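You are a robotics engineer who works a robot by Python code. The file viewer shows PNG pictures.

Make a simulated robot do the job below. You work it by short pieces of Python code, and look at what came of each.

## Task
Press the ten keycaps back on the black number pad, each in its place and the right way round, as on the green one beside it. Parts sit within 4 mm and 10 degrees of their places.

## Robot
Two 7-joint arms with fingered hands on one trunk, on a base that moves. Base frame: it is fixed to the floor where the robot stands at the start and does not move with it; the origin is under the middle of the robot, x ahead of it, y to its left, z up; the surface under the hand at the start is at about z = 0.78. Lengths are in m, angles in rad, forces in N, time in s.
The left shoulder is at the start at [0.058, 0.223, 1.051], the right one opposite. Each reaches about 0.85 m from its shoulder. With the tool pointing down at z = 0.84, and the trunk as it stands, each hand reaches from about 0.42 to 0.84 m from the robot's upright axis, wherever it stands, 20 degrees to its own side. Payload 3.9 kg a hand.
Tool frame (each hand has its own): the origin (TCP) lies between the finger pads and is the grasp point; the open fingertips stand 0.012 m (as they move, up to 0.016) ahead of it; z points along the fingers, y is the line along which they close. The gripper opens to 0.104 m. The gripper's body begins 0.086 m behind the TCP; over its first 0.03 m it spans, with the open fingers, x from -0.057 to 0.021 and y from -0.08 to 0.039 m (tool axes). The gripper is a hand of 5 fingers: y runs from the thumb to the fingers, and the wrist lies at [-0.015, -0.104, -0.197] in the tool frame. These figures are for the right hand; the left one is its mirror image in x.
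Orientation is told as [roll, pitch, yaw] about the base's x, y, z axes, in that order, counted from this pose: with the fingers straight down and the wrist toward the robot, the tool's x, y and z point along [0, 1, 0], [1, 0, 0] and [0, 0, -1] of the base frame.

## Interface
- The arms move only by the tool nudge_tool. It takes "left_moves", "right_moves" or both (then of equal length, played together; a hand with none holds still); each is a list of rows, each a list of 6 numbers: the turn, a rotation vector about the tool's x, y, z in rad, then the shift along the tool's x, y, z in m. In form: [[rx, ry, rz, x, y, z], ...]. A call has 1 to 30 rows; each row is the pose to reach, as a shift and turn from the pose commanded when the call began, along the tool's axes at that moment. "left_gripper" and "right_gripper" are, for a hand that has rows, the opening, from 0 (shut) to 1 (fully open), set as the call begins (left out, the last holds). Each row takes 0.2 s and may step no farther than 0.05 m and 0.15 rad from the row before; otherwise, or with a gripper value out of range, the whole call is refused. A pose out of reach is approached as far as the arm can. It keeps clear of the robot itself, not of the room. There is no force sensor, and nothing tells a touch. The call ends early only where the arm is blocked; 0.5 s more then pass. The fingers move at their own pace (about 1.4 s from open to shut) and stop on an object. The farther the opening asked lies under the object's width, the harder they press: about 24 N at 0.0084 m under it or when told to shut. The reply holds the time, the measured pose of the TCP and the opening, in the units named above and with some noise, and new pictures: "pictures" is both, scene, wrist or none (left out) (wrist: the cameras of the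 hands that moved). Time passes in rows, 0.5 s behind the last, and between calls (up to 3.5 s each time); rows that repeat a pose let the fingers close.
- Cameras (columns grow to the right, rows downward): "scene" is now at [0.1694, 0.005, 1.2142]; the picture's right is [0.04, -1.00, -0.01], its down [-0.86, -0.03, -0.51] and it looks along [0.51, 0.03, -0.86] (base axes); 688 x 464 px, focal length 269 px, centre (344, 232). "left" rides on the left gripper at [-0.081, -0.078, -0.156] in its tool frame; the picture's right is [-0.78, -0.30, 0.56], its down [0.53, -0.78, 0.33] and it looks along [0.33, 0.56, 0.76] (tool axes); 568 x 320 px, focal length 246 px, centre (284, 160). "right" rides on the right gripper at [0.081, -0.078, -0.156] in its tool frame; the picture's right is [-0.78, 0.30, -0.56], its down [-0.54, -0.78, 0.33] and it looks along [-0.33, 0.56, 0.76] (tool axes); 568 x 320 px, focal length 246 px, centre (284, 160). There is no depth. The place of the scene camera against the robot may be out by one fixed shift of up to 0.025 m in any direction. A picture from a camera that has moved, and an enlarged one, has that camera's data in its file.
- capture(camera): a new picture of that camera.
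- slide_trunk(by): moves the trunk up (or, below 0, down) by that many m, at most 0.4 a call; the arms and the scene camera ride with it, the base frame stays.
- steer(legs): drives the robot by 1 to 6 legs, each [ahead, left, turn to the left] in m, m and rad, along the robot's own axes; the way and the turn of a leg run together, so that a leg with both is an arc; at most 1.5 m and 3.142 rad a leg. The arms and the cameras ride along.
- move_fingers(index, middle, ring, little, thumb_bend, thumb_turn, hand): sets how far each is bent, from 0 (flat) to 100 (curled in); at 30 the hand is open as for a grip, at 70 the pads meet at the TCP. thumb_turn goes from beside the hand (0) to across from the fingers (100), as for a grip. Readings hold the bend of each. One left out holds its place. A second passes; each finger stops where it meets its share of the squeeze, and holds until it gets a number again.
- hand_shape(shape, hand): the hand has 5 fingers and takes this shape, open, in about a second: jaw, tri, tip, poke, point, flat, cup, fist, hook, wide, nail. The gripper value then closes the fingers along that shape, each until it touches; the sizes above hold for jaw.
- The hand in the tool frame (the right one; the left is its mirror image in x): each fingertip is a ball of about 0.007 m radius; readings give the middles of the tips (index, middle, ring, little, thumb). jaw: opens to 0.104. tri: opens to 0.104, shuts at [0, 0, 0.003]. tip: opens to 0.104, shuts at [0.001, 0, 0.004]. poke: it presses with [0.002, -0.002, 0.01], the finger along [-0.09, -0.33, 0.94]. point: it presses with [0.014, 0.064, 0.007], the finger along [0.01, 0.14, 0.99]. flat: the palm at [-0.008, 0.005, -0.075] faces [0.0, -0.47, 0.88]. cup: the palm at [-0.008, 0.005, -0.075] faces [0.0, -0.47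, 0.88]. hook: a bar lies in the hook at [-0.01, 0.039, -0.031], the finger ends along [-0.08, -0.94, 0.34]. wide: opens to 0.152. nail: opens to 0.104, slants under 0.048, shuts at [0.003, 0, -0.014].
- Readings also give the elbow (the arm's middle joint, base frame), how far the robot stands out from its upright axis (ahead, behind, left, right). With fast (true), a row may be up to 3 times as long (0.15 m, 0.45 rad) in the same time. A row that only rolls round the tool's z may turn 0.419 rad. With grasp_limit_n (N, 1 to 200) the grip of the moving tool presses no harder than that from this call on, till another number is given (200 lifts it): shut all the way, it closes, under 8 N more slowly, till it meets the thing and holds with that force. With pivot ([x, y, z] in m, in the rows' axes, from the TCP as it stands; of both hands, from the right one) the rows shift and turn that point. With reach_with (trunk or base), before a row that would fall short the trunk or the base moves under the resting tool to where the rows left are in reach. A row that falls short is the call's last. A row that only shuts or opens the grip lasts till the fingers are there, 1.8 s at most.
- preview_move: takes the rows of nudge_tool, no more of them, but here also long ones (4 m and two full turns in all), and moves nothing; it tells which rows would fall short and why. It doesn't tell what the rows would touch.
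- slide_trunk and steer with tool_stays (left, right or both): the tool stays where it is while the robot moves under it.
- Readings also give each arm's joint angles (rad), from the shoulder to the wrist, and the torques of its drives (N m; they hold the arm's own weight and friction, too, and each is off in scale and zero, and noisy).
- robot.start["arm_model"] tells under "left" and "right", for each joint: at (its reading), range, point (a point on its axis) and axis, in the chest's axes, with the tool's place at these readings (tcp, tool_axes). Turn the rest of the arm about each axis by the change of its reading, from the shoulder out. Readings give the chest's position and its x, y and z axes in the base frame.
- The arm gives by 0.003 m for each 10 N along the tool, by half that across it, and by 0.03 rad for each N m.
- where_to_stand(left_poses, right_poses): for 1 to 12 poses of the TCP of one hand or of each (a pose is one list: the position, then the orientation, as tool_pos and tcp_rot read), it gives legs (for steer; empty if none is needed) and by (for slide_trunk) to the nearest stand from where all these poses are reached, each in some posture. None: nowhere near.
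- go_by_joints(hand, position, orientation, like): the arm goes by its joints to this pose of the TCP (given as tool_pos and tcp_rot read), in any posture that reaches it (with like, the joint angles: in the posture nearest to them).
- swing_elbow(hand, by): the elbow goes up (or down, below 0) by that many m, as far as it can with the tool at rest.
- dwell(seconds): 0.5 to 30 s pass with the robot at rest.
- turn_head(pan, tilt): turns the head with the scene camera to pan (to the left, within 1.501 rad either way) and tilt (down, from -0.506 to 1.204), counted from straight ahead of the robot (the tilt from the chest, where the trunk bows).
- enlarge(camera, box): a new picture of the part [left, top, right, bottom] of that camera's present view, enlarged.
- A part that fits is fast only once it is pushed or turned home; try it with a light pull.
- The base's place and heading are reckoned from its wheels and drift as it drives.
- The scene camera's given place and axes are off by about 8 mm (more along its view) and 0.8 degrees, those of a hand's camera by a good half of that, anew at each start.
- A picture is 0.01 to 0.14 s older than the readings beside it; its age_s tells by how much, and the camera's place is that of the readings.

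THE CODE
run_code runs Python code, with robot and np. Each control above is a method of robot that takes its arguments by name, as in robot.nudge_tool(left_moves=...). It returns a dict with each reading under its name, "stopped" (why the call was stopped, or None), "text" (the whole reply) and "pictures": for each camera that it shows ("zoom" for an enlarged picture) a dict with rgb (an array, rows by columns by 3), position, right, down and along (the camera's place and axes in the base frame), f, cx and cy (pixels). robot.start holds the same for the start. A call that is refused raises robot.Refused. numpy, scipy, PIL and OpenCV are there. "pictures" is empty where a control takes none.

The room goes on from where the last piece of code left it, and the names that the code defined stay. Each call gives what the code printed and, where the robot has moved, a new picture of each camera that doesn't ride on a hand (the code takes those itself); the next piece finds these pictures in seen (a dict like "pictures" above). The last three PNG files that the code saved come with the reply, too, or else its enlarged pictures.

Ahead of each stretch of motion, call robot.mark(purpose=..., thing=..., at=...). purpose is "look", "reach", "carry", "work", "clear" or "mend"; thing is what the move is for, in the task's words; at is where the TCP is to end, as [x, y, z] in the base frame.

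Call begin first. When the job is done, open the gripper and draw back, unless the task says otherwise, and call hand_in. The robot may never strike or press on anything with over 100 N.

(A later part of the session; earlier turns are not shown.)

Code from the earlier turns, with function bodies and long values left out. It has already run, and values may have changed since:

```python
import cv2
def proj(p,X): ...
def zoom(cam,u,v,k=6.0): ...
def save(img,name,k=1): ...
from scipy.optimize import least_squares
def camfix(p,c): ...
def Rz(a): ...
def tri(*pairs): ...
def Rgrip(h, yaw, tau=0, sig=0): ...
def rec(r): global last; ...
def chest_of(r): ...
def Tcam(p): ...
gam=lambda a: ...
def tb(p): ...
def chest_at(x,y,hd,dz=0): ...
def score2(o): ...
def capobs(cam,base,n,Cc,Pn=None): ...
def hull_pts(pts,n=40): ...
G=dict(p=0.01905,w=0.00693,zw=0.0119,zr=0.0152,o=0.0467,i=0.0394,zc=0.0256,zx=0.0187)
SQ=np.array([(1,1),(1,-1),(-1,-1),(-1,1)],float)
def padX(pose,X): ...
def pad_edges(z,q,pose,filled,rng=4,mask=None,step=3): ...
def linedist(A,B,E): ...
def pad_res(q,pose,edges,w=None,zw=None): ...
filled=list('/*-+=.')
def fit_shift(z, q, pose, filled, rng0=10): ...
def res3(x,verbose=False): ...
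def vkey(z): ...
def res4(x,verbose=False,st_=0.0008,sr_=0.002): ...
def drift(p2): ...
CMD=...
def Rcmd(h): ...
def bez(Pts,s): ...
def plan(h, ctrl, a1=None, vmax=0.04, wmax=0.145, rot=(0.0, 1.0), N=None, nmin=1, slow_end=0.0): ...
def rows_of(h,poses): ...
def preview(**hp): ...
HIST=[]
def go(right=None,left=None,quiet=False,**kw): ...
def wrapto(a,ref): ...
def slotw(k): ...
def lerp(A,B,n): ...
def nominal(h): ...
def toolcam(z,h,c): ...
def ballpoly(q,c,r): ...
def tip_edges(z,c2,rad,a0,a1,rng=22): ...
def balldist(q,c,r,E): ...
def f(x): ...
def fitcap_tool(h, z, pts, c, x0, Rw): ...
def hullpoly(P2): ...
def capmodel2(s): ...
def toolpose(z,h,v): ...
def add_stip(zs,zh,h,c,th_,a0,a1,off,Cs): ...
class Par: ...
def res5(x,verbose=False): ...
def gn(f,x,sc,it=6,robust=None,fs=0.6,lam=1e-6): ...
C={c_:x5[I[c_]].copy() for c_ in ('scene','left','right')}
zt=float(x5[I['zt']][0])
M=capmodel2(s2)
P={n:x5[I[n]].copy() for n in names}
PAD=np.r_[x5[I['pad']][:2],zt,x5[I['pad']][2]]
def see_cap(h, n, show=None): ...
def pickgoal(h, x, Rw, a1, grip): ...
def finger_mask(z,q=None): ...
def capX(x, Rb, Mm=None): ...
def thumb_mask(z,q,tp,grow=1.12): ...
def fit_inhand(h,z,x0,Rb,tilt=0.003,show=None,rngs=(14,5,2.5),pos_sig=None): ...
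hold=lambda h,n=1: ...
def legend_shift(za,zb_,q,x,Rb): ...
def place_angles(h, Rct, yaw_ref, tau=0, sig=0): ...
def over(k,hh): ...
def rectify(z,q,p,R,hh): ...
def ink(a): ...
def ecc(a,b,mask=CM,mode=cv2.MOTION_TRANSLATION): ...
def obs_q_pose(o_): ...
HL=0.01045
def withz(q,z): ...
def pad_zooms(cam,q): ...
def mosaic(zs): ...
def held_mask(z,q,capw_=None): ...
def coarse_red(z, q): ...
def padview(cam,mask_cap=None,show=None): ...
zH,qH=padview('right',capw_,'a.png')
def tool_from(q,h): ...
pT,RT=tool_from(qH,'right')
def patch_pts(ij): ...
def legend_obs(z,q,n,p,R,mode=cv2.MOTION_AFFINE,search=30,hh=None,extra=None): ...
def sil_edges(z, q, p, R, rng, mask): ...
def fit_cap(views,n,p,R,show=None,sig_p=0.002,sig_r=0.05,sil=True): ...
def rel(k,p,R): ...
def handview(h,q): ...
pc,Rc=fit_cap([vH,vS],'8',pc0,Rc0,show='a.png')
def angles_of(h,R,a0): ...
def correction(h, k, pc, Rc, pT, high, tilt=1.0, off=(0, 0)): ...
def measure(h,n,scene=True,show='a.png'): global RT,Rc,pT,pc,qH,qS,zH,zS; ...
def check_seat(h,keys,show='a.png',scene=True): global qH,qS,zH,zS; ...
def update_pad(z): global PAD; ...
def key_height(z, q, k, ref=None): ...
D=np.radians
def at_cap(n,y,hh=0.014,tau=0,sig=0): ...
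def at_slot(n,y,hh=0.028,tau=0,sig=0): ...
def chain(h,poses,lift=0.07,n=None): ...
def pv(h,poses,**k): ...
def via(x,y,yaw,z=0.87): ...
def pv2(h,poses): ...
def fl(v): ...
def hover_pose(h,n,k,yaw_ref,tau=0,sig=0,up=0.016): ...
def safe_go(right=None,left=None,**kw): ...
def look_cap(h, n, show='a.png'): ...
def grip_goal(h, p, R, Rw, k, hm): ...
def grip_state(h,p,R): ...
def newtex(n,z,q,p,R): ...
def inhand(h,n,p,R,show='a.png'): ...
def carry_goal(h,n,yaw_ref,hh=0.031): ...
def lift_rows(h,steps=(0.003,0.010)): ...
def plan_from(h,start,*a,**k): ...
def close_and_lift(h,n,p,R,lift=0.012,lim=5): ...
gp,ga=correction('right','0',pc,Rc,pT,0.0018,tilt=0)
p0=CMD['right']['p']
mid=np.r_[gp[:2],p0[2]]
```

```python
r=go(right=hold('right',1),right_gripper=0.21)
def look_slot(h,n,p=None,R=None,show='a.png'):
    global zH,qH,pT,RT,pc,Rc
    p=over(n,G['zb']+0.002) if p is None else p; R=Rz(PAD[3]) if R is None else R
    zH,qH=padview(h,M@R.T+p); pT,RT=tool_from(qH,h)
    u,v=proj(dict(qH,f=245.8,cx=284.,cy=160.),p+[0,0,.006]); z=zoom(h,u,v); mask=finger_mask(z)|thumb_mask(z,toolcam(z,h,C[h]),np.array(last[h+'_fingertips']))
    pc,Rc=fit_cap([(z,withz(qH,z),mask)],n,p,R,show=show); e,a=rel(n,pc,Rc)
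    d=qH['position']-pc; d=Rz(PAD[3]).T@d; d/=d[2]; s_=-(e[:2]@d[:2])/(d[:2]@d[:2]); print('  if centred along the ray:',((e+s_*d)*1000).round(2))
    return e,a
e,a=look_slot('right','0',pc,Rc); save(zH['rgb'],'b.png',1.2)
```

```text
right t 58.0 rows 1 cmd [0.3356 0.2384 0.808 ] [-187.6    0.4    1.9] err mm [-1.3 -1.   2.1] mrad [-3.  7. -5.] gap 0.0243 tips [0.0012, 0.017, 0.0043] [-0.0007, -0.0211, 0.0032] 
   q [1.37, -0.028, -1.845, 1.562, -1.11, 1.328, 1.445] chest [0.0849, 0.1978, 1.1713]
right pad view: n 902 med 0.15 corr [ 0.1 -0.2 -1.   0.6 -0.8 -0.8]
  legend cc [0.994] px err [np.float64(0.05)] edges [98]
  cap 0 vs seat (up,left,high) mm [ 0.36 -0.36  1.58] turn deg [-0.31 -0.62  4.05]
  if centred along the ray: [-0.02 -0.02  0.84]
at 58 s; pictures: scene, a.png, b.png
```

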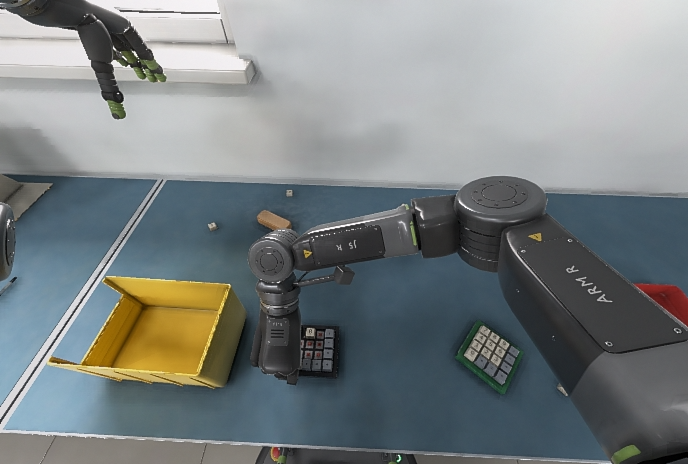

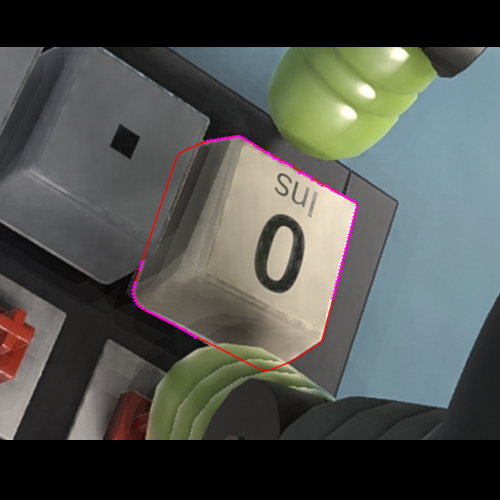

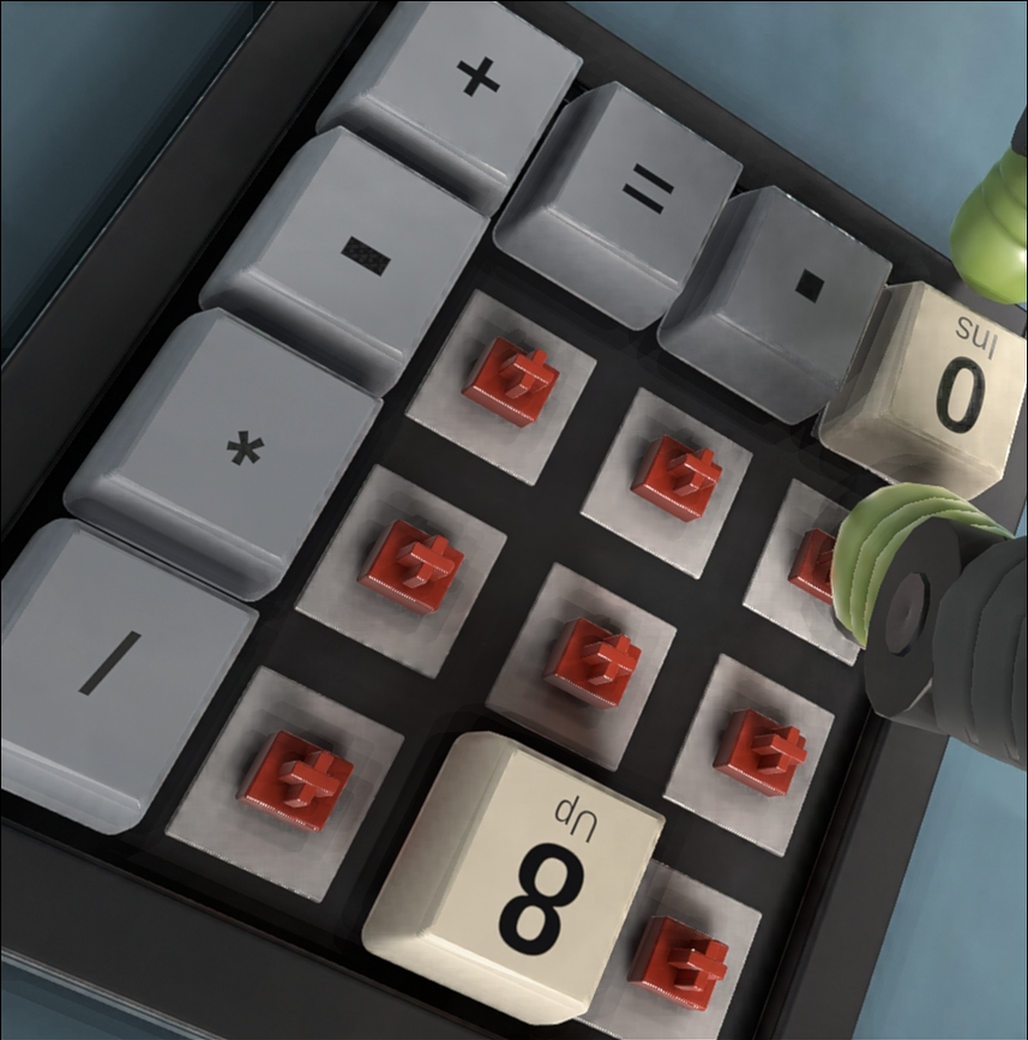

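```python
TIPSHUT={'right':dict(index=np.array([0.0005,0.0077,0.0036]),thumb=np.array([0.0001,-0.0055,0.002])),'left':dict(index=np.array([-0.0005,0.0077,0.0036]),thumb=np.array([-0.0001,-0.0055,0.002]))}
RAD=dict(index=0.0068,thumb=0.0082)
def press(h,n,finger='index',extra=0.005,end=0.014,a1=None):
    # pT, RT: the tool as last measured against the pad
    c0=CMD[h]['p'].copy(); a0=CMD[h]['a'].copy(); a1=a0 if a1 is None else np.asarray(a1,float); off=pT-c0; R1_=Rgrip(h,*a1)@Rcmd(h).T@RT
    at=lambda hh:over(n,hh+RAD[finger])-R1_@TIPSHUT[h][finger]-off
    top=at(G['zl']+0.0055); low=at(G['zl']-0.003-extra)
    robot.mark(purpose='work',thing='keycap '+n,at=fl(at(G['zl']-0.003)+off))
    up=max(top[2],c0[2]+0.002)
    go(**{h:[(np.r_[c0[:2],(c0[2]+up)/2+0.001],a0),(np.r_[(c0[:2]*2+top[:2])/3,up],(2*a0+a1)/3),(np.r_[top[:2],up],a1)]},quiet=True)
    r=go(**{h:hold(h)+[(at(G['zl']+0.001),a1),(at(G['zl']-0.003),a1),(at(G['zl']-0.003-extra*0.6),a1),(low,a1)],h+'_gripper':0.0})
    global zP,qP
    tp=np.array(r[h+'_fingertips']); zP,qP=padview(h,M@Rz(PAD[3]).T+over(n,G['zb'])); p_,R_=tool_from(qP,h); b=p_+R_@tp[0 if finger=='index' else 4]
    print('  pressing: tip over the bottomed top (up,left,high) mm',(Rz(PAD[3]).T@(b-over(n,G['zl']-0.003+RAD[finger]))*1000).round(1),'arm gave mm',round((p_-CMD[h]['p']-off)[2]*1000,1),r[h+'_joint torques'])
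    save(zP['rgb'],'c.png',0.8)
    robot.mark(purpose='clear',thing='keycap '+n,at=fl(at(G['zl']+end)+off))
    go(**{h:[(at(G['zl']-0.003),a1),(at(G['zl']+0.002),a1),(at(G['zl']+end*0.7),a1),(at(G['zl']+end),a1)]},quiet=True)
press('right','0',end=0.022)
filled.append('0'); e,a=look_slot('right','0',over('0',G['zb']))
```

```text
right t 61.5 rows 5 cmd [0.344  0.237  0.8062] [-187.6    0.4    1.9] err mm [-3.8  0.2  9.3] mrad [-5. 13. -3.] gap 0.0 tips [0.0015, 0.0036, 0.004] [0.0002, -0.0065, 0.0032] 
   q [1.337, -0.023, -1.787, 1.534, -1.141, 1.393, 1.447] chest [0.0848, 0.1975, 1.1701]
right pad view: n 910 med 0.14 corr [-0.  -0.5 -0.3 -0.4 -1.7 -0.8]
  pressing: tip over the bottomed top (up,left,high) mm [2.7 0.2 0.4] arm gave mm 5.9 [12.17, -1.99, 2.06, 1.05, -1.11, -0.47, -0.25]
right pad view: n 856 med 0.15 corr [-0.5  0.4 -0.7 -1.6 -0.6 -0.2]
  legend cc [0.996] px err [np.float64(0.13)] edges [89]
  cap 0 vs seat (up,left,high) mm [ 0.26 -0.29  0.41] turn deg [-0.29 -0.13  2.61]
  if centred along the ray: [-0.04 -0.05 -0.22]
at 63 s; pictures: scene, c.png, a.png
```

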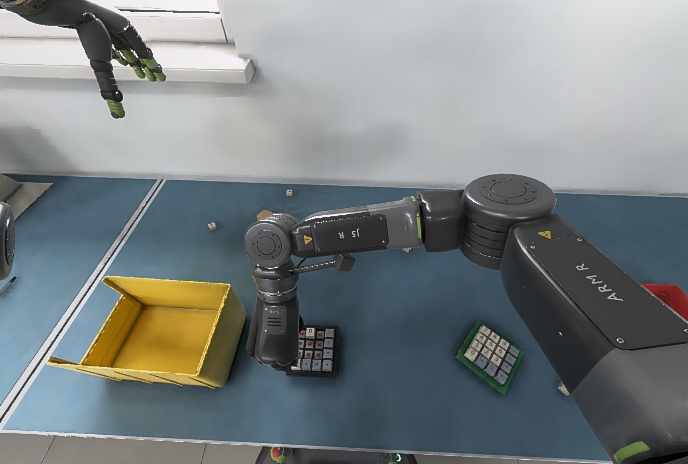

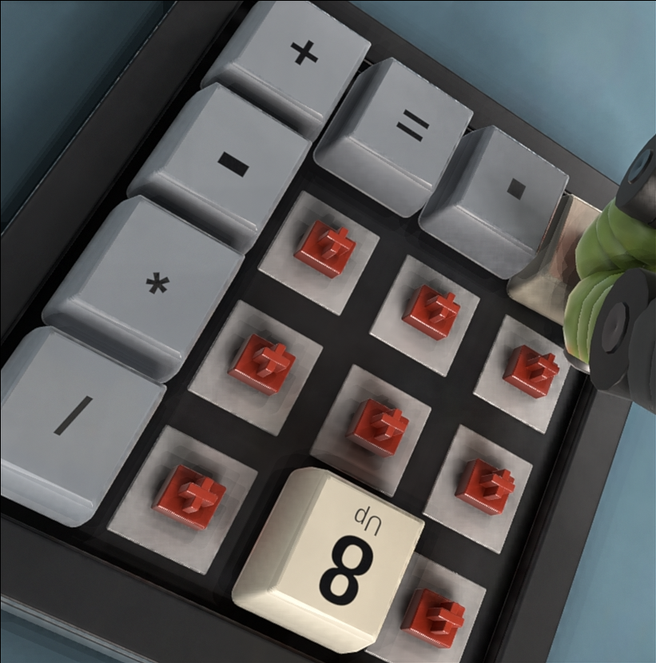

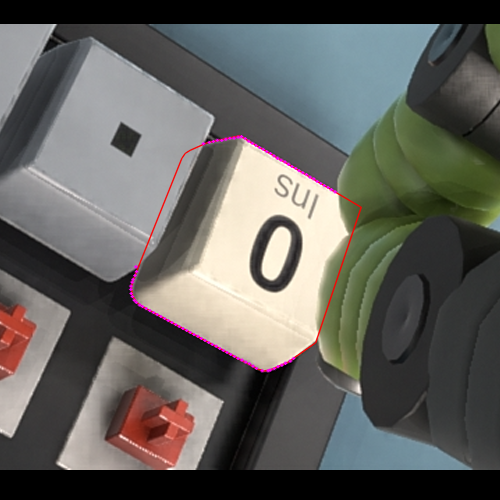

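```python
print(last['right_fingertips'])
hp_,ha=hover_pose('right','1',2,-237,sig=6); p0=CMD['right']['p']
ps=plan('right',[p0+[0.01,-0.03,0.06],np.array([0.36,-0.08,0.89]),hp_+[0,0.02,0.08],hp_],ha,rot=(0.05,0.9)); print(len(ps))
robot.mark(purpose='reach',thing='keycap 1',at=fl(np.r_[P['1'][:2],zt+0.013]))
r=safe_go(right=ps,right_gripper=0.30)
p,R,Rw,z,q=look_cap('right','1'); grip_state('right',p,R)
zS=zoom('scene',314,351); update_pad(zS); zS,qS=padview('scene'); rel('0',*fit_cap([(zS,qS,finger_mask(zS))],'0',over('0',G['zb']),Rz(PAD[3]))); save(zS['rgb'],'b.png',1.5)
```

```text
[[0.0021, 0.0049, 0.0043], [-0.0088, -0.0024, -0.0569], [-0.0254, -0.0049, -0.0632], [-0.036, -0.006, -0.0697], [0.0002, -0.0065, 0.0032]]
16
right t 67.2 rows 16 cmd [ 0.2428 -0.2526  0.8093] [-236.9    0.     6. ] err mm [-1.4  1.8  1.1] mrad [ 0.  6. -3.] gap 0.031 tips [-0.0001, 0.0228, 0.004] [0.0004, -0.0243, 0.0033] 
   q [1.25, 1.531, -1.763, 1.77, -1.045, 1.457, 0.89] chest [0.0839, 0.1945, 1.1708]
in tool mm [ 1.1  -2.16 31.37] turn deg (cap axes) [-0.02  0.    0.14] n 172 med 0.12
  expected [ 3.3 -2.7 29.9] legend cc 0.993
  pads middle in cap axes mm [ 0.84  0.82 27.78]
pad moved mm [-0.09  0.05] deg 0.03 med 0.1
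scene pad view: n 367 med 0.1 corr [-0.   0.2  0.2 -0.1  0.  -0. ]
  legend cc [0.994] px err [np.float64(0.06)] edges [68]
  cap 0 vs seat (up,left,high) mm [-0.14 -0.1   0.19] turn deg [0.06 0.74 2.69]
at 67 s; pictures: scene, a.png, b.png
```

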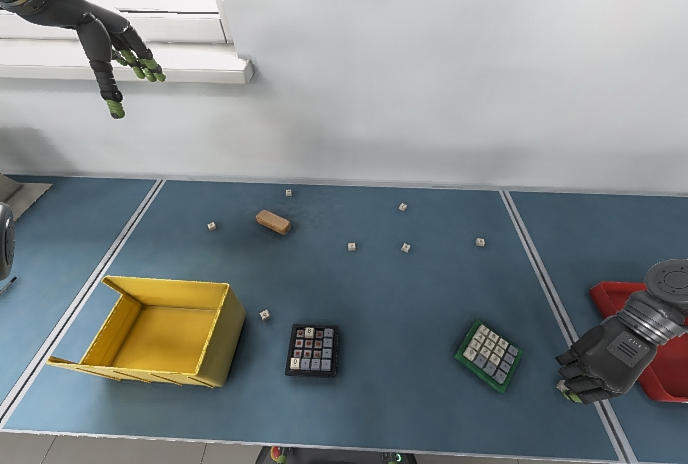

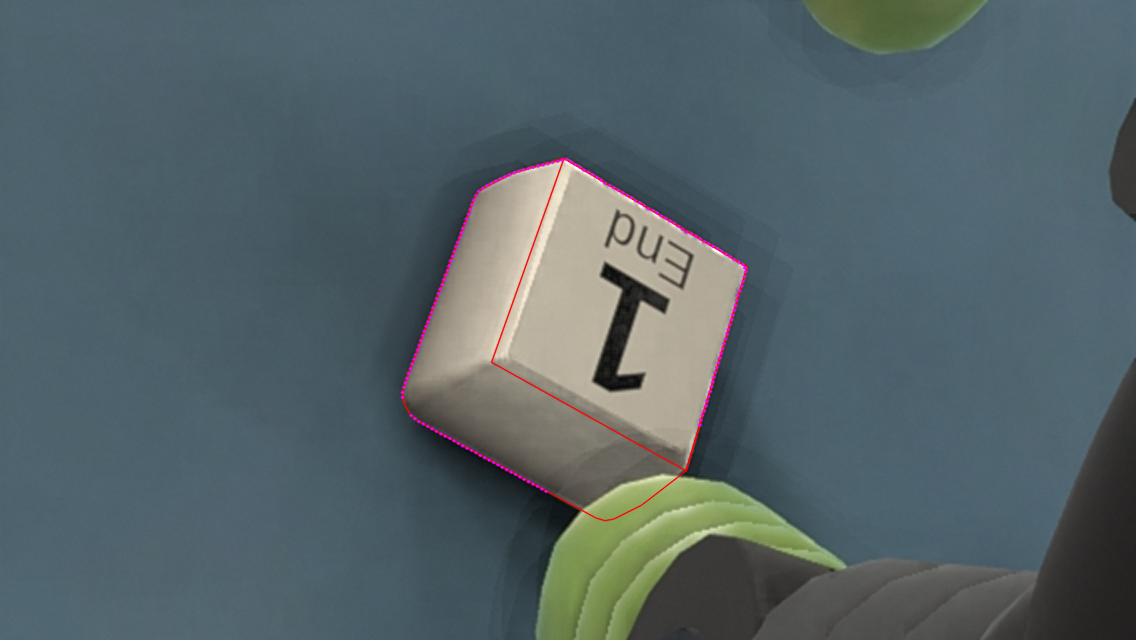

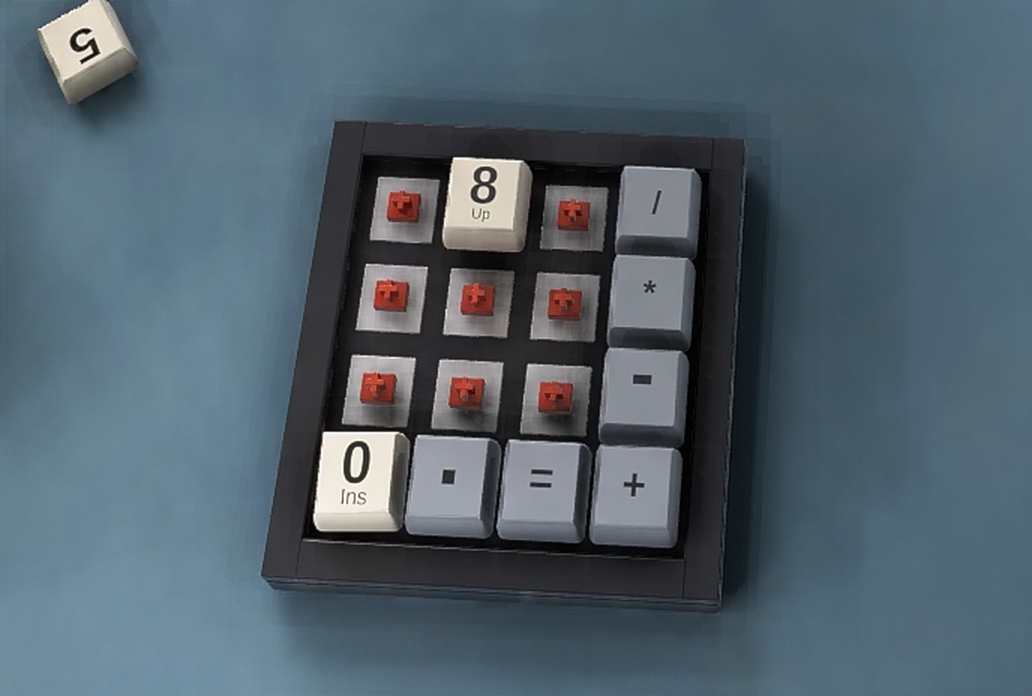

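```python
TIPSHUT={'right':dict(index=np.array([0.0018,0.0049,0.0043]),thumb=np.array([0.0002,-0.0065,0.0032])),'left':dict(index=np.array([-0.0018,0.0049,0.0043]),thumb=np.array([-0.0002,-0.0065,0.0032]))}
def descend(h,n,k,p,R,Rw,hm):
    up=Rw@R[:,0]; P[n][2]=np.arctan2(up[1],up[0])
    gp,ga=grip_goal(h,p,R,Rw,k,hm)
    go(**{h:plan(h,[gp+[0,0,0.010],gp],ga,vmax=0.010,rot=(0,0.6),nmin=3)})
    p,R,Rw,z,q=look_cap(h,n); e=grip_state(h,p,R); newtex(n,z,q,p,R); return p,R,Rw,e
newtex('1',z,q,p,R)
p,R,Rw,e=descend('right','1',2,p,R,Rw,0.0100)
if 9.0<e[2]*1000<10.2 and np.abs(e[:2]).max()<0.0015:
    robot.mark(purpose='carry',thing='keycap 1',at=fl(over('1',G['zb']+0.016)))
    p2,R2=close_and_lift('right','1',p,R)
```

```text
right t 68.3 rows 4 cmd [ 0.2416 -0.2524  0.7915] [-236.6    0.     6. ] err mm [-2.8 -0.   3.9] mrad [ 2.  7. -2.] gap 0.031 tips [-0.0001, 0.0228, 0.004] [0.0004, -0.0243, 0.0033] 
   q [1.22, 1.506, -1.778, 1.744, -1.051, 1.426, 0.859] chest [0.0838, 0.1944, 1.1708]
in tool mm [-1.   -1.43 15.64] turn deg (cap axes) [-0.04  0.02 -0.16] n 171 med 0.12
  expected [ 0.3 -1.2 15. ] legend cc 0.996
  pads middle in cap axes mm [-0.1  -1.35 12.08]
at 68 s; pictures: scene, a.png
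```

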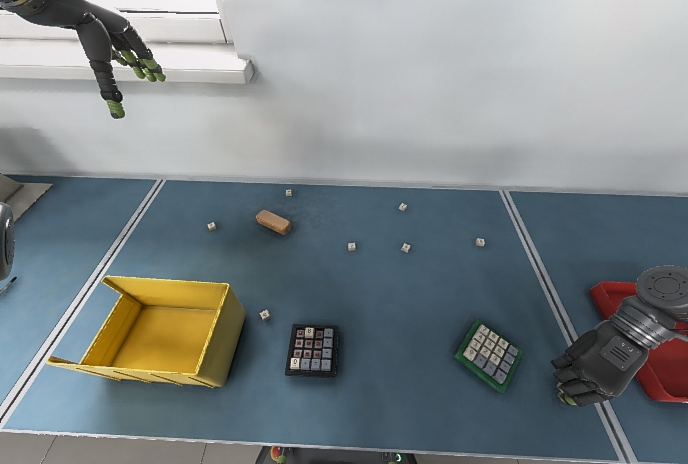

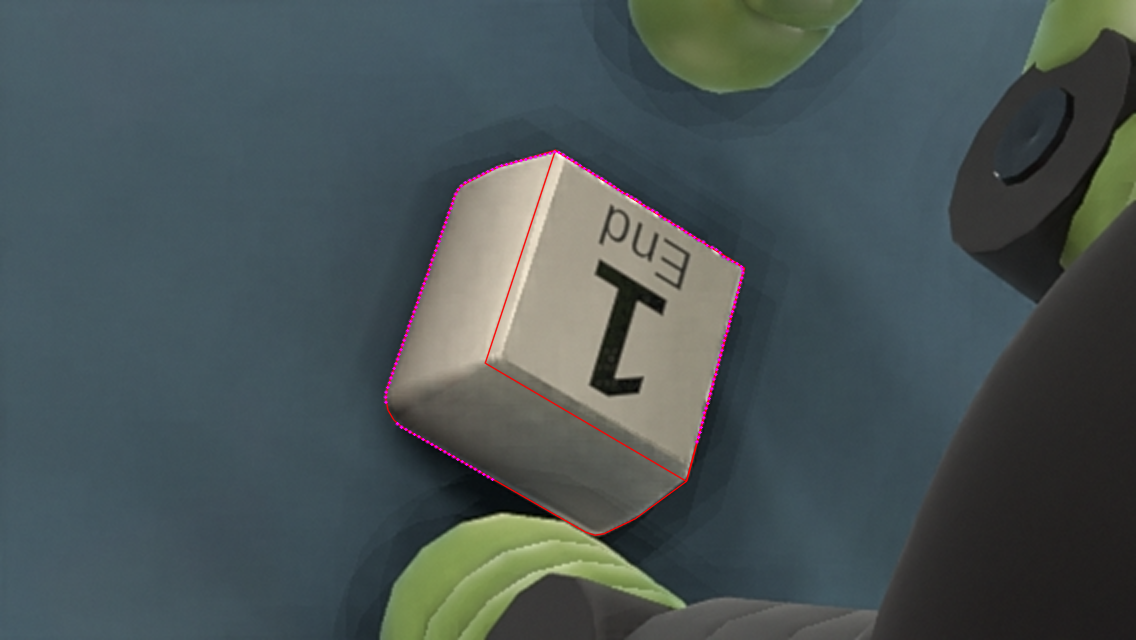

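```python
for h_,c_,l_ in HIST[-2:]: print(l_['right_joint torques'],l_['right_fingertips'][4])
gp,ga=grip_goal('right',p,R,Rw,2,0.0097); ga=CMD['right']['a']; print(gp-CMD['right']['p'])
r=go(right=[((gp+CMD['right']['p'])/2,ga),(gp,ga)],right_gripper=0.22); print(r['right_joint torques'])
p,R,Rw,z,q=look_cap('right','1'); e=grip_state('right',p,R)
```

```text
[5.7, 6.83, 4.0, 1.7, 0.57, 0.68, 0.07] [0.0004, -0.0243, 0.0033]
[5.83, 6.02, 4.18, 1.67, 0.63, 0.71, 0.0] [0.0004, -0.0243, 0.0033]
[ 0.0012  0.0006 -0.0024]
right t 69.2 rows 2 cmd [ 0.2428 -0.2517  0.7891] [-236.6    0.     6. ] err mm [-2.7  0.4  4.2] mrad [-1.  3.  0.] gap 0.0244 tips [0.0007, 0.0122, 0.0026] [0.0013, -0.0158, 0.0018] 
   q [1.216, 1.501, -1.78, 1.742, -1.052, 1.417, 0.859] chest [0.0839, 0.1945, 1.1707]
[5.64, 5.89, 3.75, 1.39, 0.69, 0.69, -0.01]
in tool mm [ 0.46 -1.78 13.18] turn deg (cap axes) [-0.01  0.05  0.19] n 120 med 0.18
  expected [ 2.  -1.1 12.9] legend cc 0.969
  pads middle in cap axes mm [-0.77  0.09  9.66]
at 69 s; pictures: scene, a.png
```

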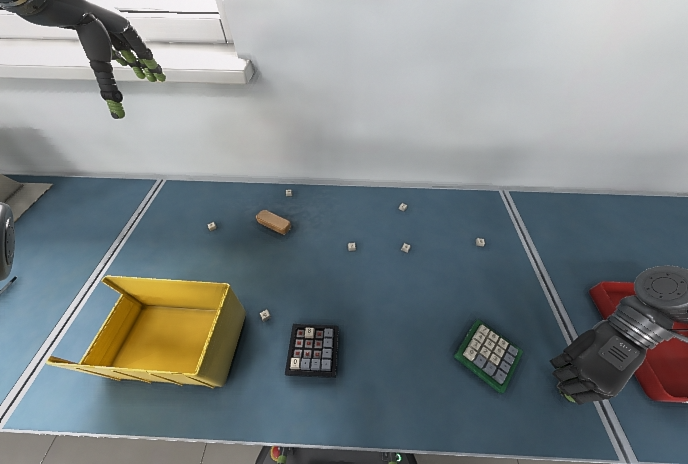

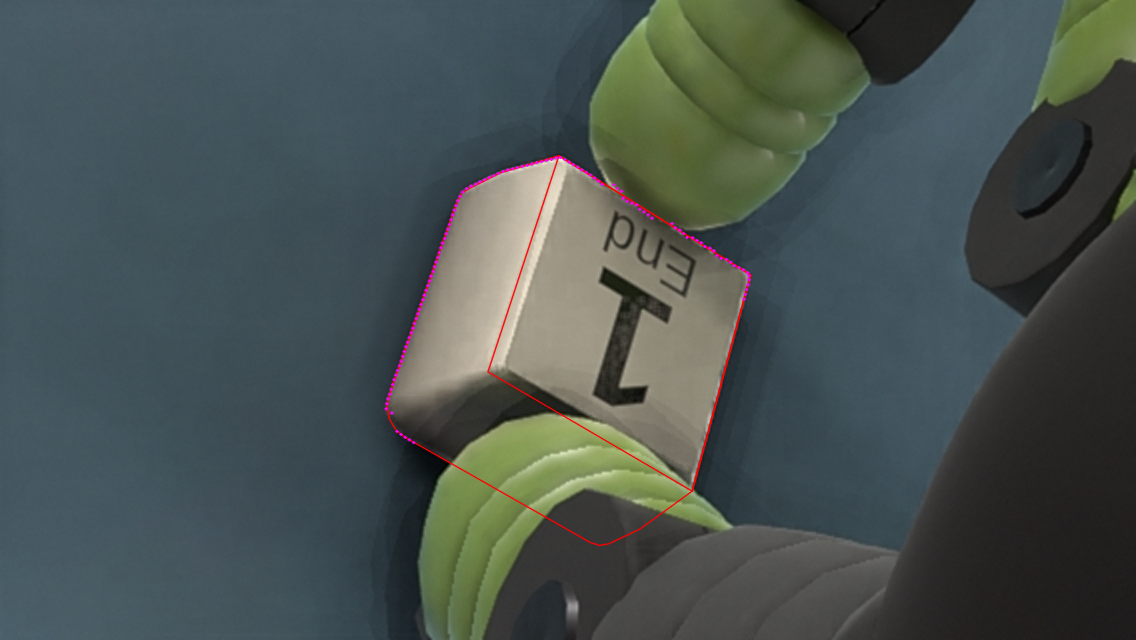

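```python
robot.mark(purpose='carry',thing='keycap 1',at=fl(over('1',G['zb']+0.016)))
p2,R2=close_and_lift('right','1',p,R)
```

```text
closed: gap 0.0155 [0.0006, 0.0127, 0.0037] [-0.0007, -0.0143, 0.0021] [65.0, 99.0, 100.0, 100.0, 64.0, 100.0]
  legend cc [0.974] px err [np.float64(0.04)] edges [73]
  in tool [ 0.19 -0.69 13.71] turned deg [-0.  -0.2  0.1] lean [0. 0.]
  pads middle in cap axes mm [ 0.4  -0.18 10.07]
lifted: gap 0.0158 [0.0021, 0.0128, 0.0037] [-0.0007, -0.0143, 0.0021] [66.0, 100.0, 100.0, 100.0, 64.0, 100.0]
  legend cc [0.98] px err [np.float64(0.1)] edges [87]
  in tool [ 0.09 -1.29 13.95] turned deg [ 0.4 -1.5  1.2] lean [-1.2  1. ]
  pads middle in cap axes mm [ 0.1  -0.21 10.38]
at 72 s; pictures: scene, b.png, c.png
```

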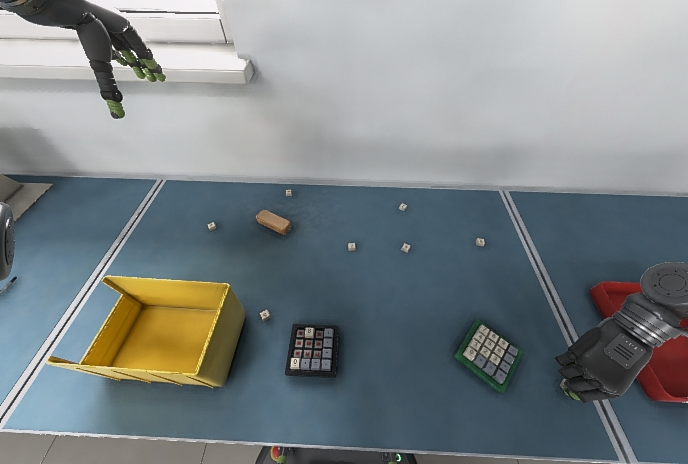

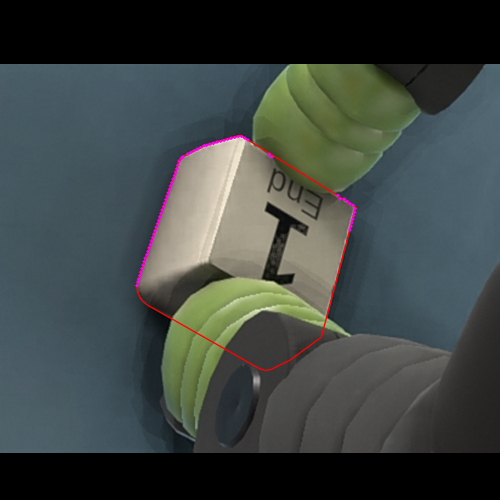

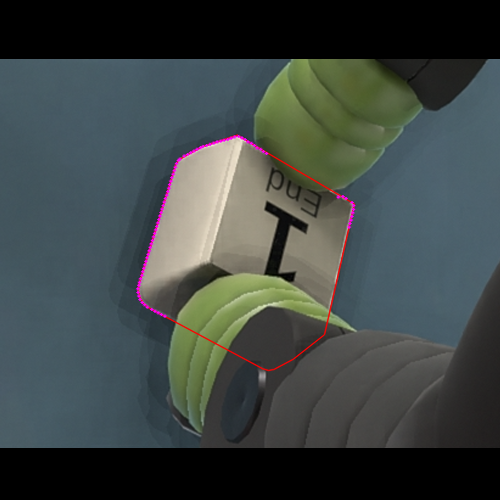

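```python
tg,aP=carry_goal('right','1',-189,hh=0.030); p0=CMD['right']['p']
ps=plan('right',[p0+[0.0,0.0,0.075],np.array([0.36,-0.05,0.86]),tg+[0.0,-0.02,0.06],tg],aP,rot=(0.05,0.9),vmax=0.036); print(len(ps),np.degrees(aP))
r=safe_go(right=ps)
e,a=measure('right','1',scene=False)
```

```text
17 [-190.824    0.       6.   ]
right t 76.1 rows 17 cmd [0.356  0.2323 0.8232] [-190.8    0.     6. ] err mm [-2.1 -0.1  0.2] mrad [-6.  9. -2.] gap 0.0142 tips [0.0004, 0.0121, 0.0024] [-0.0002, -0.0148, 0.0026] 
   q [1.325, -0.002, -1.749, 1.471, -1.082, 1.44, 1.426] chest [0.0845, 0.1984, 1.1717]
right pad view: n 749 med 0.19 corr [-0.  -0.5  0.1  0.7 -1.4 -1.6]
  legend cc [0.967] px err [np.float64(0.12)] edges [72]
  cap 1 vs seat (up,left,high) mm [ 0.62  0.08 13.01] turn deg [0.32 0.6  0.89]
  in tool [-0.2  -1.28 14.42] tool-cmd mm [-3.26  0.08  0.83] tool-reading [-1.19  0.17  0.61]
at 76 s; pictures: scene, a.png
```

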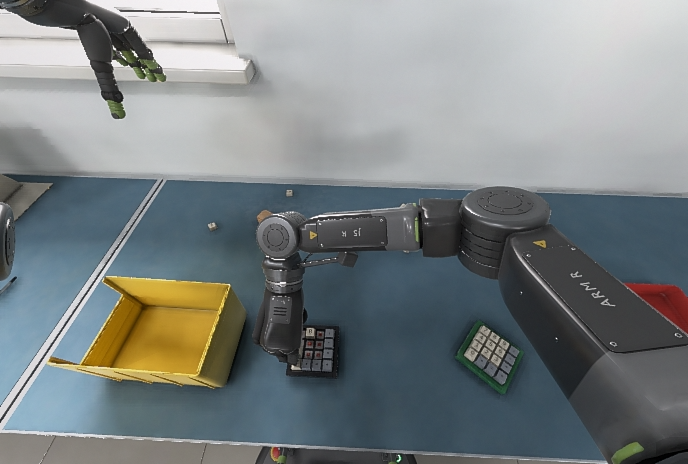

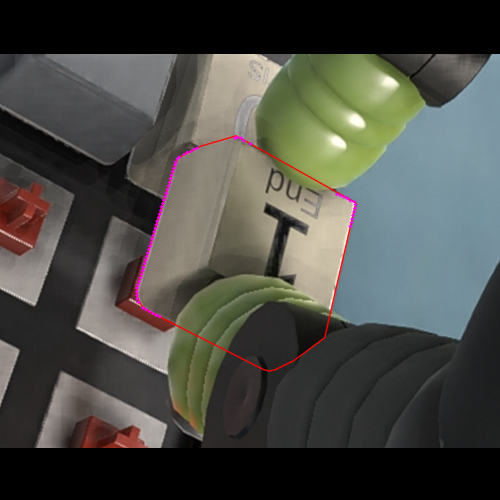

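```python
SEATYAW={'0':D(2.65)}
def padview(cam,mask_cap=None,show=None,skip=''):
    base=robot.capture(camera=cam)['pictures'][cam]; z=mosaic(pad_zooms(cam,camfix(base,C[cam]))); q0=camfix(z,C[cam]); v=np.zeros(6)
    sg=np.array([.003]*3+[.003]*3) if cam!='scene' else np.array([.001]*3+[.001]*3)
    fm=finger_mask(z)
    for it,rng in enumerate((0,4,2.5)):
        q=camfix(q0,v); mask=held_mask(z,q,mask_cap); ed=pad_edges(z,q,PAD,filled,rng,mask=mask) if rng else []; LG=[]
        for k in filled:
            if k in skip: continue
            p=over(k,G['zb']); R=Rz(PAD[3]+SEATYAW.get(k,0)); U=proj(q,(np.c_[SQ*0.004,np.full(4,HL)])@R.T+p).astype(int)
            if U.min()<0 or U[:,0].max()>=mask.shape[1] or U[:,1].max()>=mask.shape[0] or mask[U[:,1],U[:,0]].sum()>1: continue
            try: lo=legend_obs(z,q,k,p,R,mode=cv2.MOTION_TRANSLATION,search=35 if it==0 else 8)
            except Exception: continue
            if lo[2]>0.9: LG.append((k,(lo[0]@R.T+p).mean(0),lo[1].mean(0)))
        def f(v):
            qq=camfix(q0,v); out=[pad_res(qq,PAD,ed)*0.6] if ed else []
            if LG: out.append((proj(qq,np.array([l[1] for l in LG]))-np.array([l[2] for l in LG])).ravel()*2.0)
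            return np.concatenate(out+[v/sg])
        v,A=gn(f,v,[.001]*3+[.003]*3,it=5,robust=-6,fs=0.2 if not LG else 0.5)
    q=camfix(q0,v); le={l[0]:round(float(np.linalg.norm(proj(q,l[1])-l[2])),1) for l in LG}
    r_=pad_res(q,PAD,ed) if ed else np.zeros(1); print(cam,'pad view: n',len(r_),'med',np.median(np.abs(r_)).round(2),'legends px',le,'corr',(v*1000).round(1))
    return z,q
def tips_vs(h,n):
    tp=np.array(last[h+'_fingertips'])
    print('  ball bottoms over the table mm: index',round((pT+RT@tp[0])[2]*1000-zt*1000-6.8,1),'thumb',round((pT+RT@tp[4])[2]*1000-zt*1000-8.2,1),'(key tops 26.6); tips x',tp[0][0],tp[4][0])
e,a=measure('right','1',scene=False); tips_vs('right','1')
gp,ga=correction('right','1',pc,Rc,pT,0.0033,tilt=0); ga=CMD['right']['a']; print(gp-CMD['right']['p'])
r=go(right=plan('right',[gp+[0,0,0.007],gp],ga,vmax=0.006,nmin=3))
e,a=measure('right','1',scene=False); tips_vs('right','1')
```

```text
right pad view: n 751 med 0.22 legends px {'/': 1.2, '*': 0.8, '-': 0.7, '+': 0.5, '=': 0.6, '8': 0.5} corr [ 0.4 -0.7  0.1 -0.1 -3.3 -1.3]
  legend cc [0.968] px err [np.float64(0.1)] edges [71]
  cap 1 vs seat (up,left,high) mm [ 0.61  0.07 13.02] turn deg [0.21 0.49 0.88]
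  in tool [-0.22 -1.25 14.49] tool-cmd mm [-3.27  0.08  0.9 ] tool-reading [-1.19  0.16  0.68]
  ball bottoms over the table mm: index 35.8 thumb 31.3 (key tops 26.6); tips x 0.0004 -0.0002
[-0.0006  0.     -0.0097]
right t 77.3 rows 4 cmd [0.3554 0.2323 0.8135] [-190.8    0.     6. ] err mm [-3.  -0.2  1.1] mrad [-6.  9. -2.] gap 0.0152 tips [0.0004, 0.0121, 0.0024] [0.0003, -0.0132, 0.0022] 
   q [1.311, -0.003, -1.759, 1.461, -1.091, 1.433, 1.414] chest [0.0844, 0.1984, 1.1717]
right pad view: n 727 med 0.18 legends px {'/': 1.3, '*': 0.9, '-': 0.8, '+': 0.6, '=': 0.8, '8': 0.5} corr [-0.1  0.4 -0.6  0.5 -3.4 -1. ]
  legend cc [0.926] px err [np.float64(0.14)] edges [72]
  cap 1 vs seat (up,left,high) mm [-0.3  -0.34  4.17] turn deg [-0.06 -0.64  0.34]
  in tool [-0.22 -1.07 14.74] tool-cmd mm [-3.41 -0.25  2.  ] tool-reading [-0.44 -0.04  0.86]
  ball bottoms over the table mm: index 27.2 thumb 23.3 (key tops 26.6); tips x 0.0004 0.0003
at 77 s; pictures: scene, a.png
```

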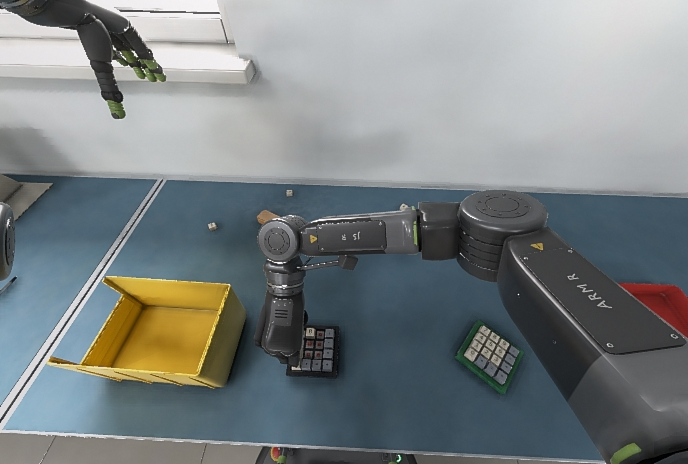

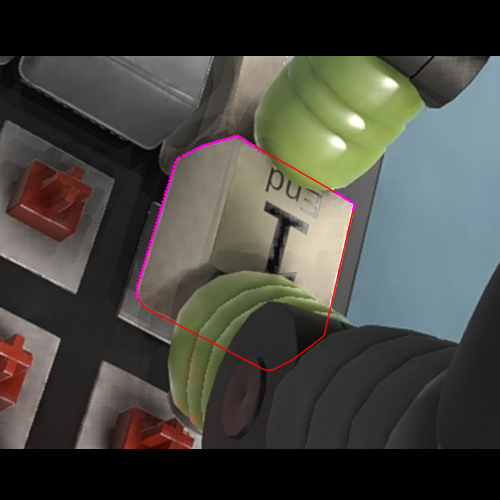

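```python
gp,ga=correction('right','1',pc,Rc,pT,0.0022,tilt=0); ga=CMD['right']['a']; p0=CMD['right']['p']
r=go(right=[(np.r_[gp[:2],(p0[2]+gp[2])/2],ga),(gp,ga)])
e,a=measure('right','1',scene=False,show='b.png'); tips_vs('right','1')
if np.abs(e[:2]).max()<0.0008 and e[2]<0.0035:
    r=go(right=hold('right',1),right_gripper=0.21)
    e,a=look_slot('right','1',pc,Rc)
```

```text
right t 77.9 rows 2 cmd [0.3557 0.2326 0.8115] [-190.8    0.     6. ] err mm [-0.7  0.9  2.5] mrad [-6.  9. -2.] gap 0.0152 tips [0.0004, 0.0121, 0.0024] [0.0003, -0.0132, 0.0022] 
   q [1.311, -0.003, -1.761, 1.456, -1.093, 1.435, 1.41] chest [0.0844, 0.1984, 1.1717]
right pad view: n 687 med 0.18 legends px {'/': 1.3, '*': 1.0, '-': 0.9, '+': 0.9, '=': 1.0, '8': 0.5} corr [-1.  -0.4  0.4 -0.8 -3.7 -0.6]
  legend cc [0.929] px err [np.float64(0.21)] edges [75]
  cap 1 vs seat (up,left,high) mm [ 0.78 -0.48  3.49] turn deg [ 0.09 -0.71  0.3 ]
  in tool [-0.16 -1.14 14.58] tool-cmd mm [-2.79 -0.78  3.13] tool-reading [-2.07 -1.68  0.63]
  ball bottoms over the table mm: index 26.4 thumb 22.4 (key tops 26.6); tips x 0.0004 0.0003
right t 79.1 rows 1 cmd [0.3557 0.2326 0.8115] [-190.8    0.     6. ] err mm [-0.8  0.8  2.4] mrad [-6.  9. -2.] gap 0.0212 tips [0.0015, 0.0161, 0.003] [0.0002, -0.0166, 0.0026] 
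   q [1.311, -0.005, -1.761, 1.456, -1.093, 1.435, 1.41] chest [0.0845, 0.1984, 1.1717]
right pad view: n 689 med 0.18 legends px {'/': 1.4, '*': 1.1, '-': 1.0, '+': 0.9, '=': 1.0, '8': 0.4} corr [-1.1 -0.3  0.4 -0.4 -3.7 -0.6]
  legend cc [0.943] px err [np.float64(0.3)] edges [113]
  cap 1 vs seat (up,left,high) mm [ 0.44 -0.51  1.68] turn deg [-0.45 -0.68  4.06]
  if centred along the ray: [-0.06 -0.07  0.78]
at 79 s; pictures: scene, b.png, a.png
```

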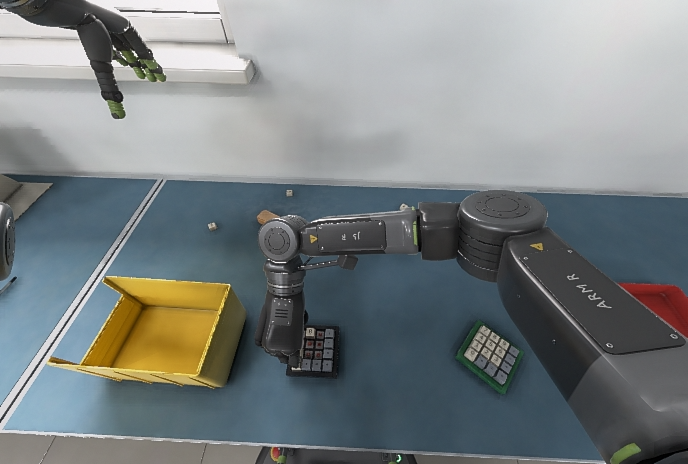

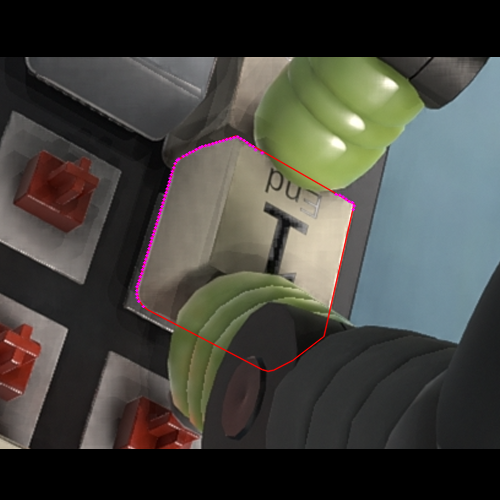

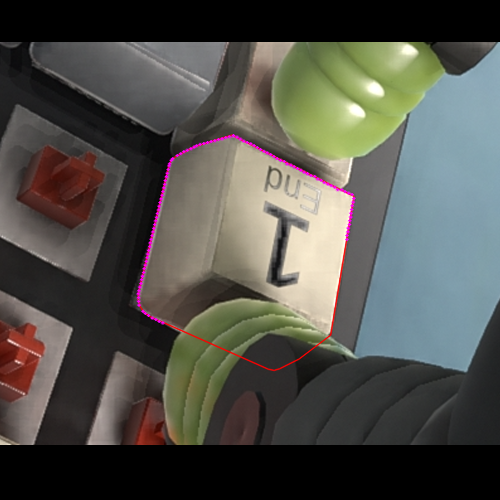

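```python
press('right','1',end=0.022,extra=0.0045)
e,a=look_slot('right','1',over('1',G['zb']),Rc); filled.append('1'); SEATYAW['1']=a[2]
```

```text
right t 82.8 rows 5 cmd [0.3602 0.2341 0.8069] [-190.8    0.     6. ] err mm [-3.2  0.8  7.3] mrad [-3. 13. -3.] gap 0.0 tips [0.0033, 0.002, 0.0039] [0.0004, -0.0073, 0.003] 
   q [1.307, -0.014, -1.758, 1.429, -1.086, 1.445, 1.396] chest [0.0849, 0.1977, 1.171]
right pad view: n 709 med 0.22 legends px {'/': 1.1, '*': 0.7, '-': 0.7, '+': 0.6, '=': 0.8, '8': 0.5} corr [ 0.  -0.8 -1.1 -1.3 -2.8 -0.6]
  pressing: tip over the bottomed top (up,left,high) mm [ 1.5 -1.1  0.4] arm gave mm 4.8 [12.85, -1.56, 1.96, 1.07, -1.17, 0.0, -0.14]
right pad view: n 686 med 0.23 legends px {'/': 0.9, '*': 0.4, '-': 0.3, '+': 0.2, '=': 0.4, '.': 0.5, '8': 0.7, '0': 0.6} corr [-0.2  0.5 -0.4 -2.3 -2.8  0.9]
  legend cc [0.991] px err [np.float64(0.05)] edges [131]
  cap 1 vs seat (up,left,high) mm [ 0.33 -0.33  0.45] turn deg [-0.5  -0.3   5.46]
  if centred along the ray: [-0.03 -0.04 -0.26]
at 84 s; pictures: scene, c.png, a.png
```

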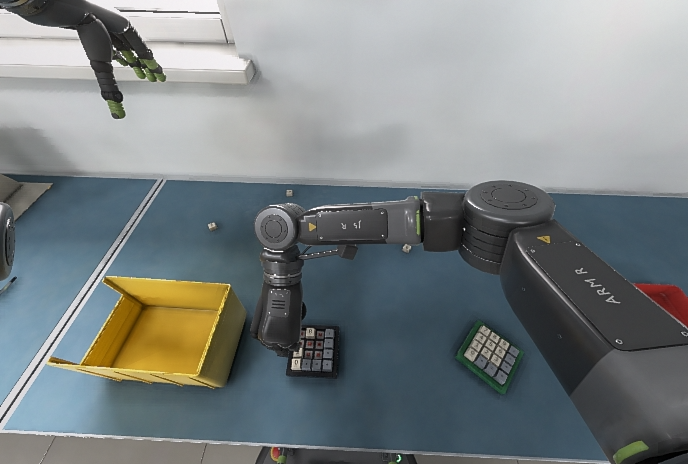

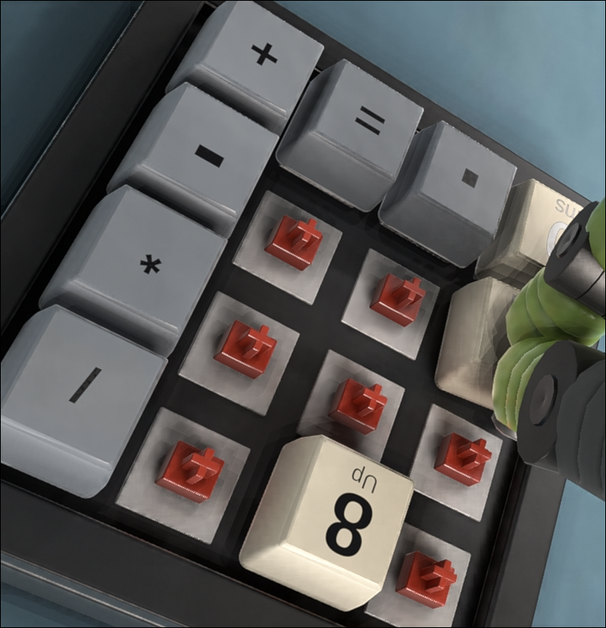

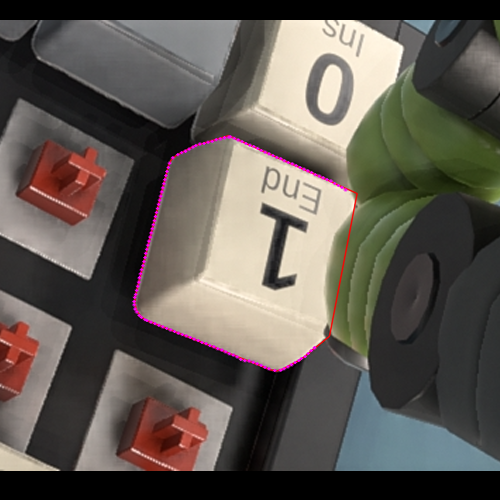

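```python
def centred_height(z,q,k):
    R=Rz(PAD[3]+SEATYAW.get(k,0)); p=over(k,G['zb']); lo=legend_obs(z,q,k,p,R,mode=cv2.MOTION_EUCLIDEAN,search=15)
    f=lambda x:(proj(q,lo[0]@Rz(PAD[3]+x[1]).T+p+[0,0,x[0]])-lo[1]).ravel()
    o=least_squares(f,[0,SEATYAW.get(k,0)],x_scale=[.001,.02]); return round(o.x[0]*1000,2),round(float(np.degrees(o.x[1])),1),round(float(np.abs(o.fun).max()),1),round(lo[2],2)
z=zoom('right',280,175); 
for k in filled:
    try: print(k,centred_height(zH,qH,k))
    except Exception as ex: print(k,'-')
# refresh the grey templates as the mean of two opposite views is not needed; keep them
pv('right',[at_cap('6',-37),at_slot('6',-189.5)]); pv('right',[at_cap('9',-16.5),at_slot('9',-189.5)]); pv('right',[at_cap('7',-1),at_slot('7',-189.5)]);  pv('right',[at_cap('2',-43.5,sig=6),at_slot('2',-189.5,sig=6)])
pv('right',[at_cap('5',-334),at_slot('5',-189.5)]); pv('right',[at_cap('5',-64),at_slot('5',-99.5)]); pv('right',[at_cap('5',26),at_slot('5',-189.5)])
```

```text
/ (np.float64(-0.24), -0.0, 0.1, 0.99)
* (np.float64(-0.09), -0.7, 0.1, 1.0)
- (np.float64(-0.06), -0.3, 0.0, 1.0)
+ (np.float64(-0.04), -0.1, 0.0, 1.0)
= (np.float64(-0.07), 0.2, 0.2, 1.0)
. (np.float64(-0.1), -0.0, 0.3, 0.91)
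8 (np.float64(0.11), -0.4, 0.8, 1.0)
0 (np.float64(-0.11), 2.5, 0.3, 0.99)
1 (np.float64(-0.08), 5.5, 0.2, 0.99)
10 every row is in reach
10 every row is in reach
10 every row is in reach
8 every row is in reach
8 every row is in reach
7 right hand would fall short: row 2, 3, 4, 5 (row 2: joint 2, 6 at its end (1 is at the shoulder); short by 0.021 m and 0.401 rad; another posture of the arm reaches the last pose; with reach_with the robot looks for a place from which the rows are in reach)
12 right hand would fall short: row 2, 3, 4 (row 2: joint 2, 6 at its end (1 is at the shoulder); short by 0.008 m and 0.244 rad; another posture of the arm reaches the last pose; with reach_with the robot looks for a place from which the rows are in reach)
at 84 s; pictures: scene, 506_zoom.png
```

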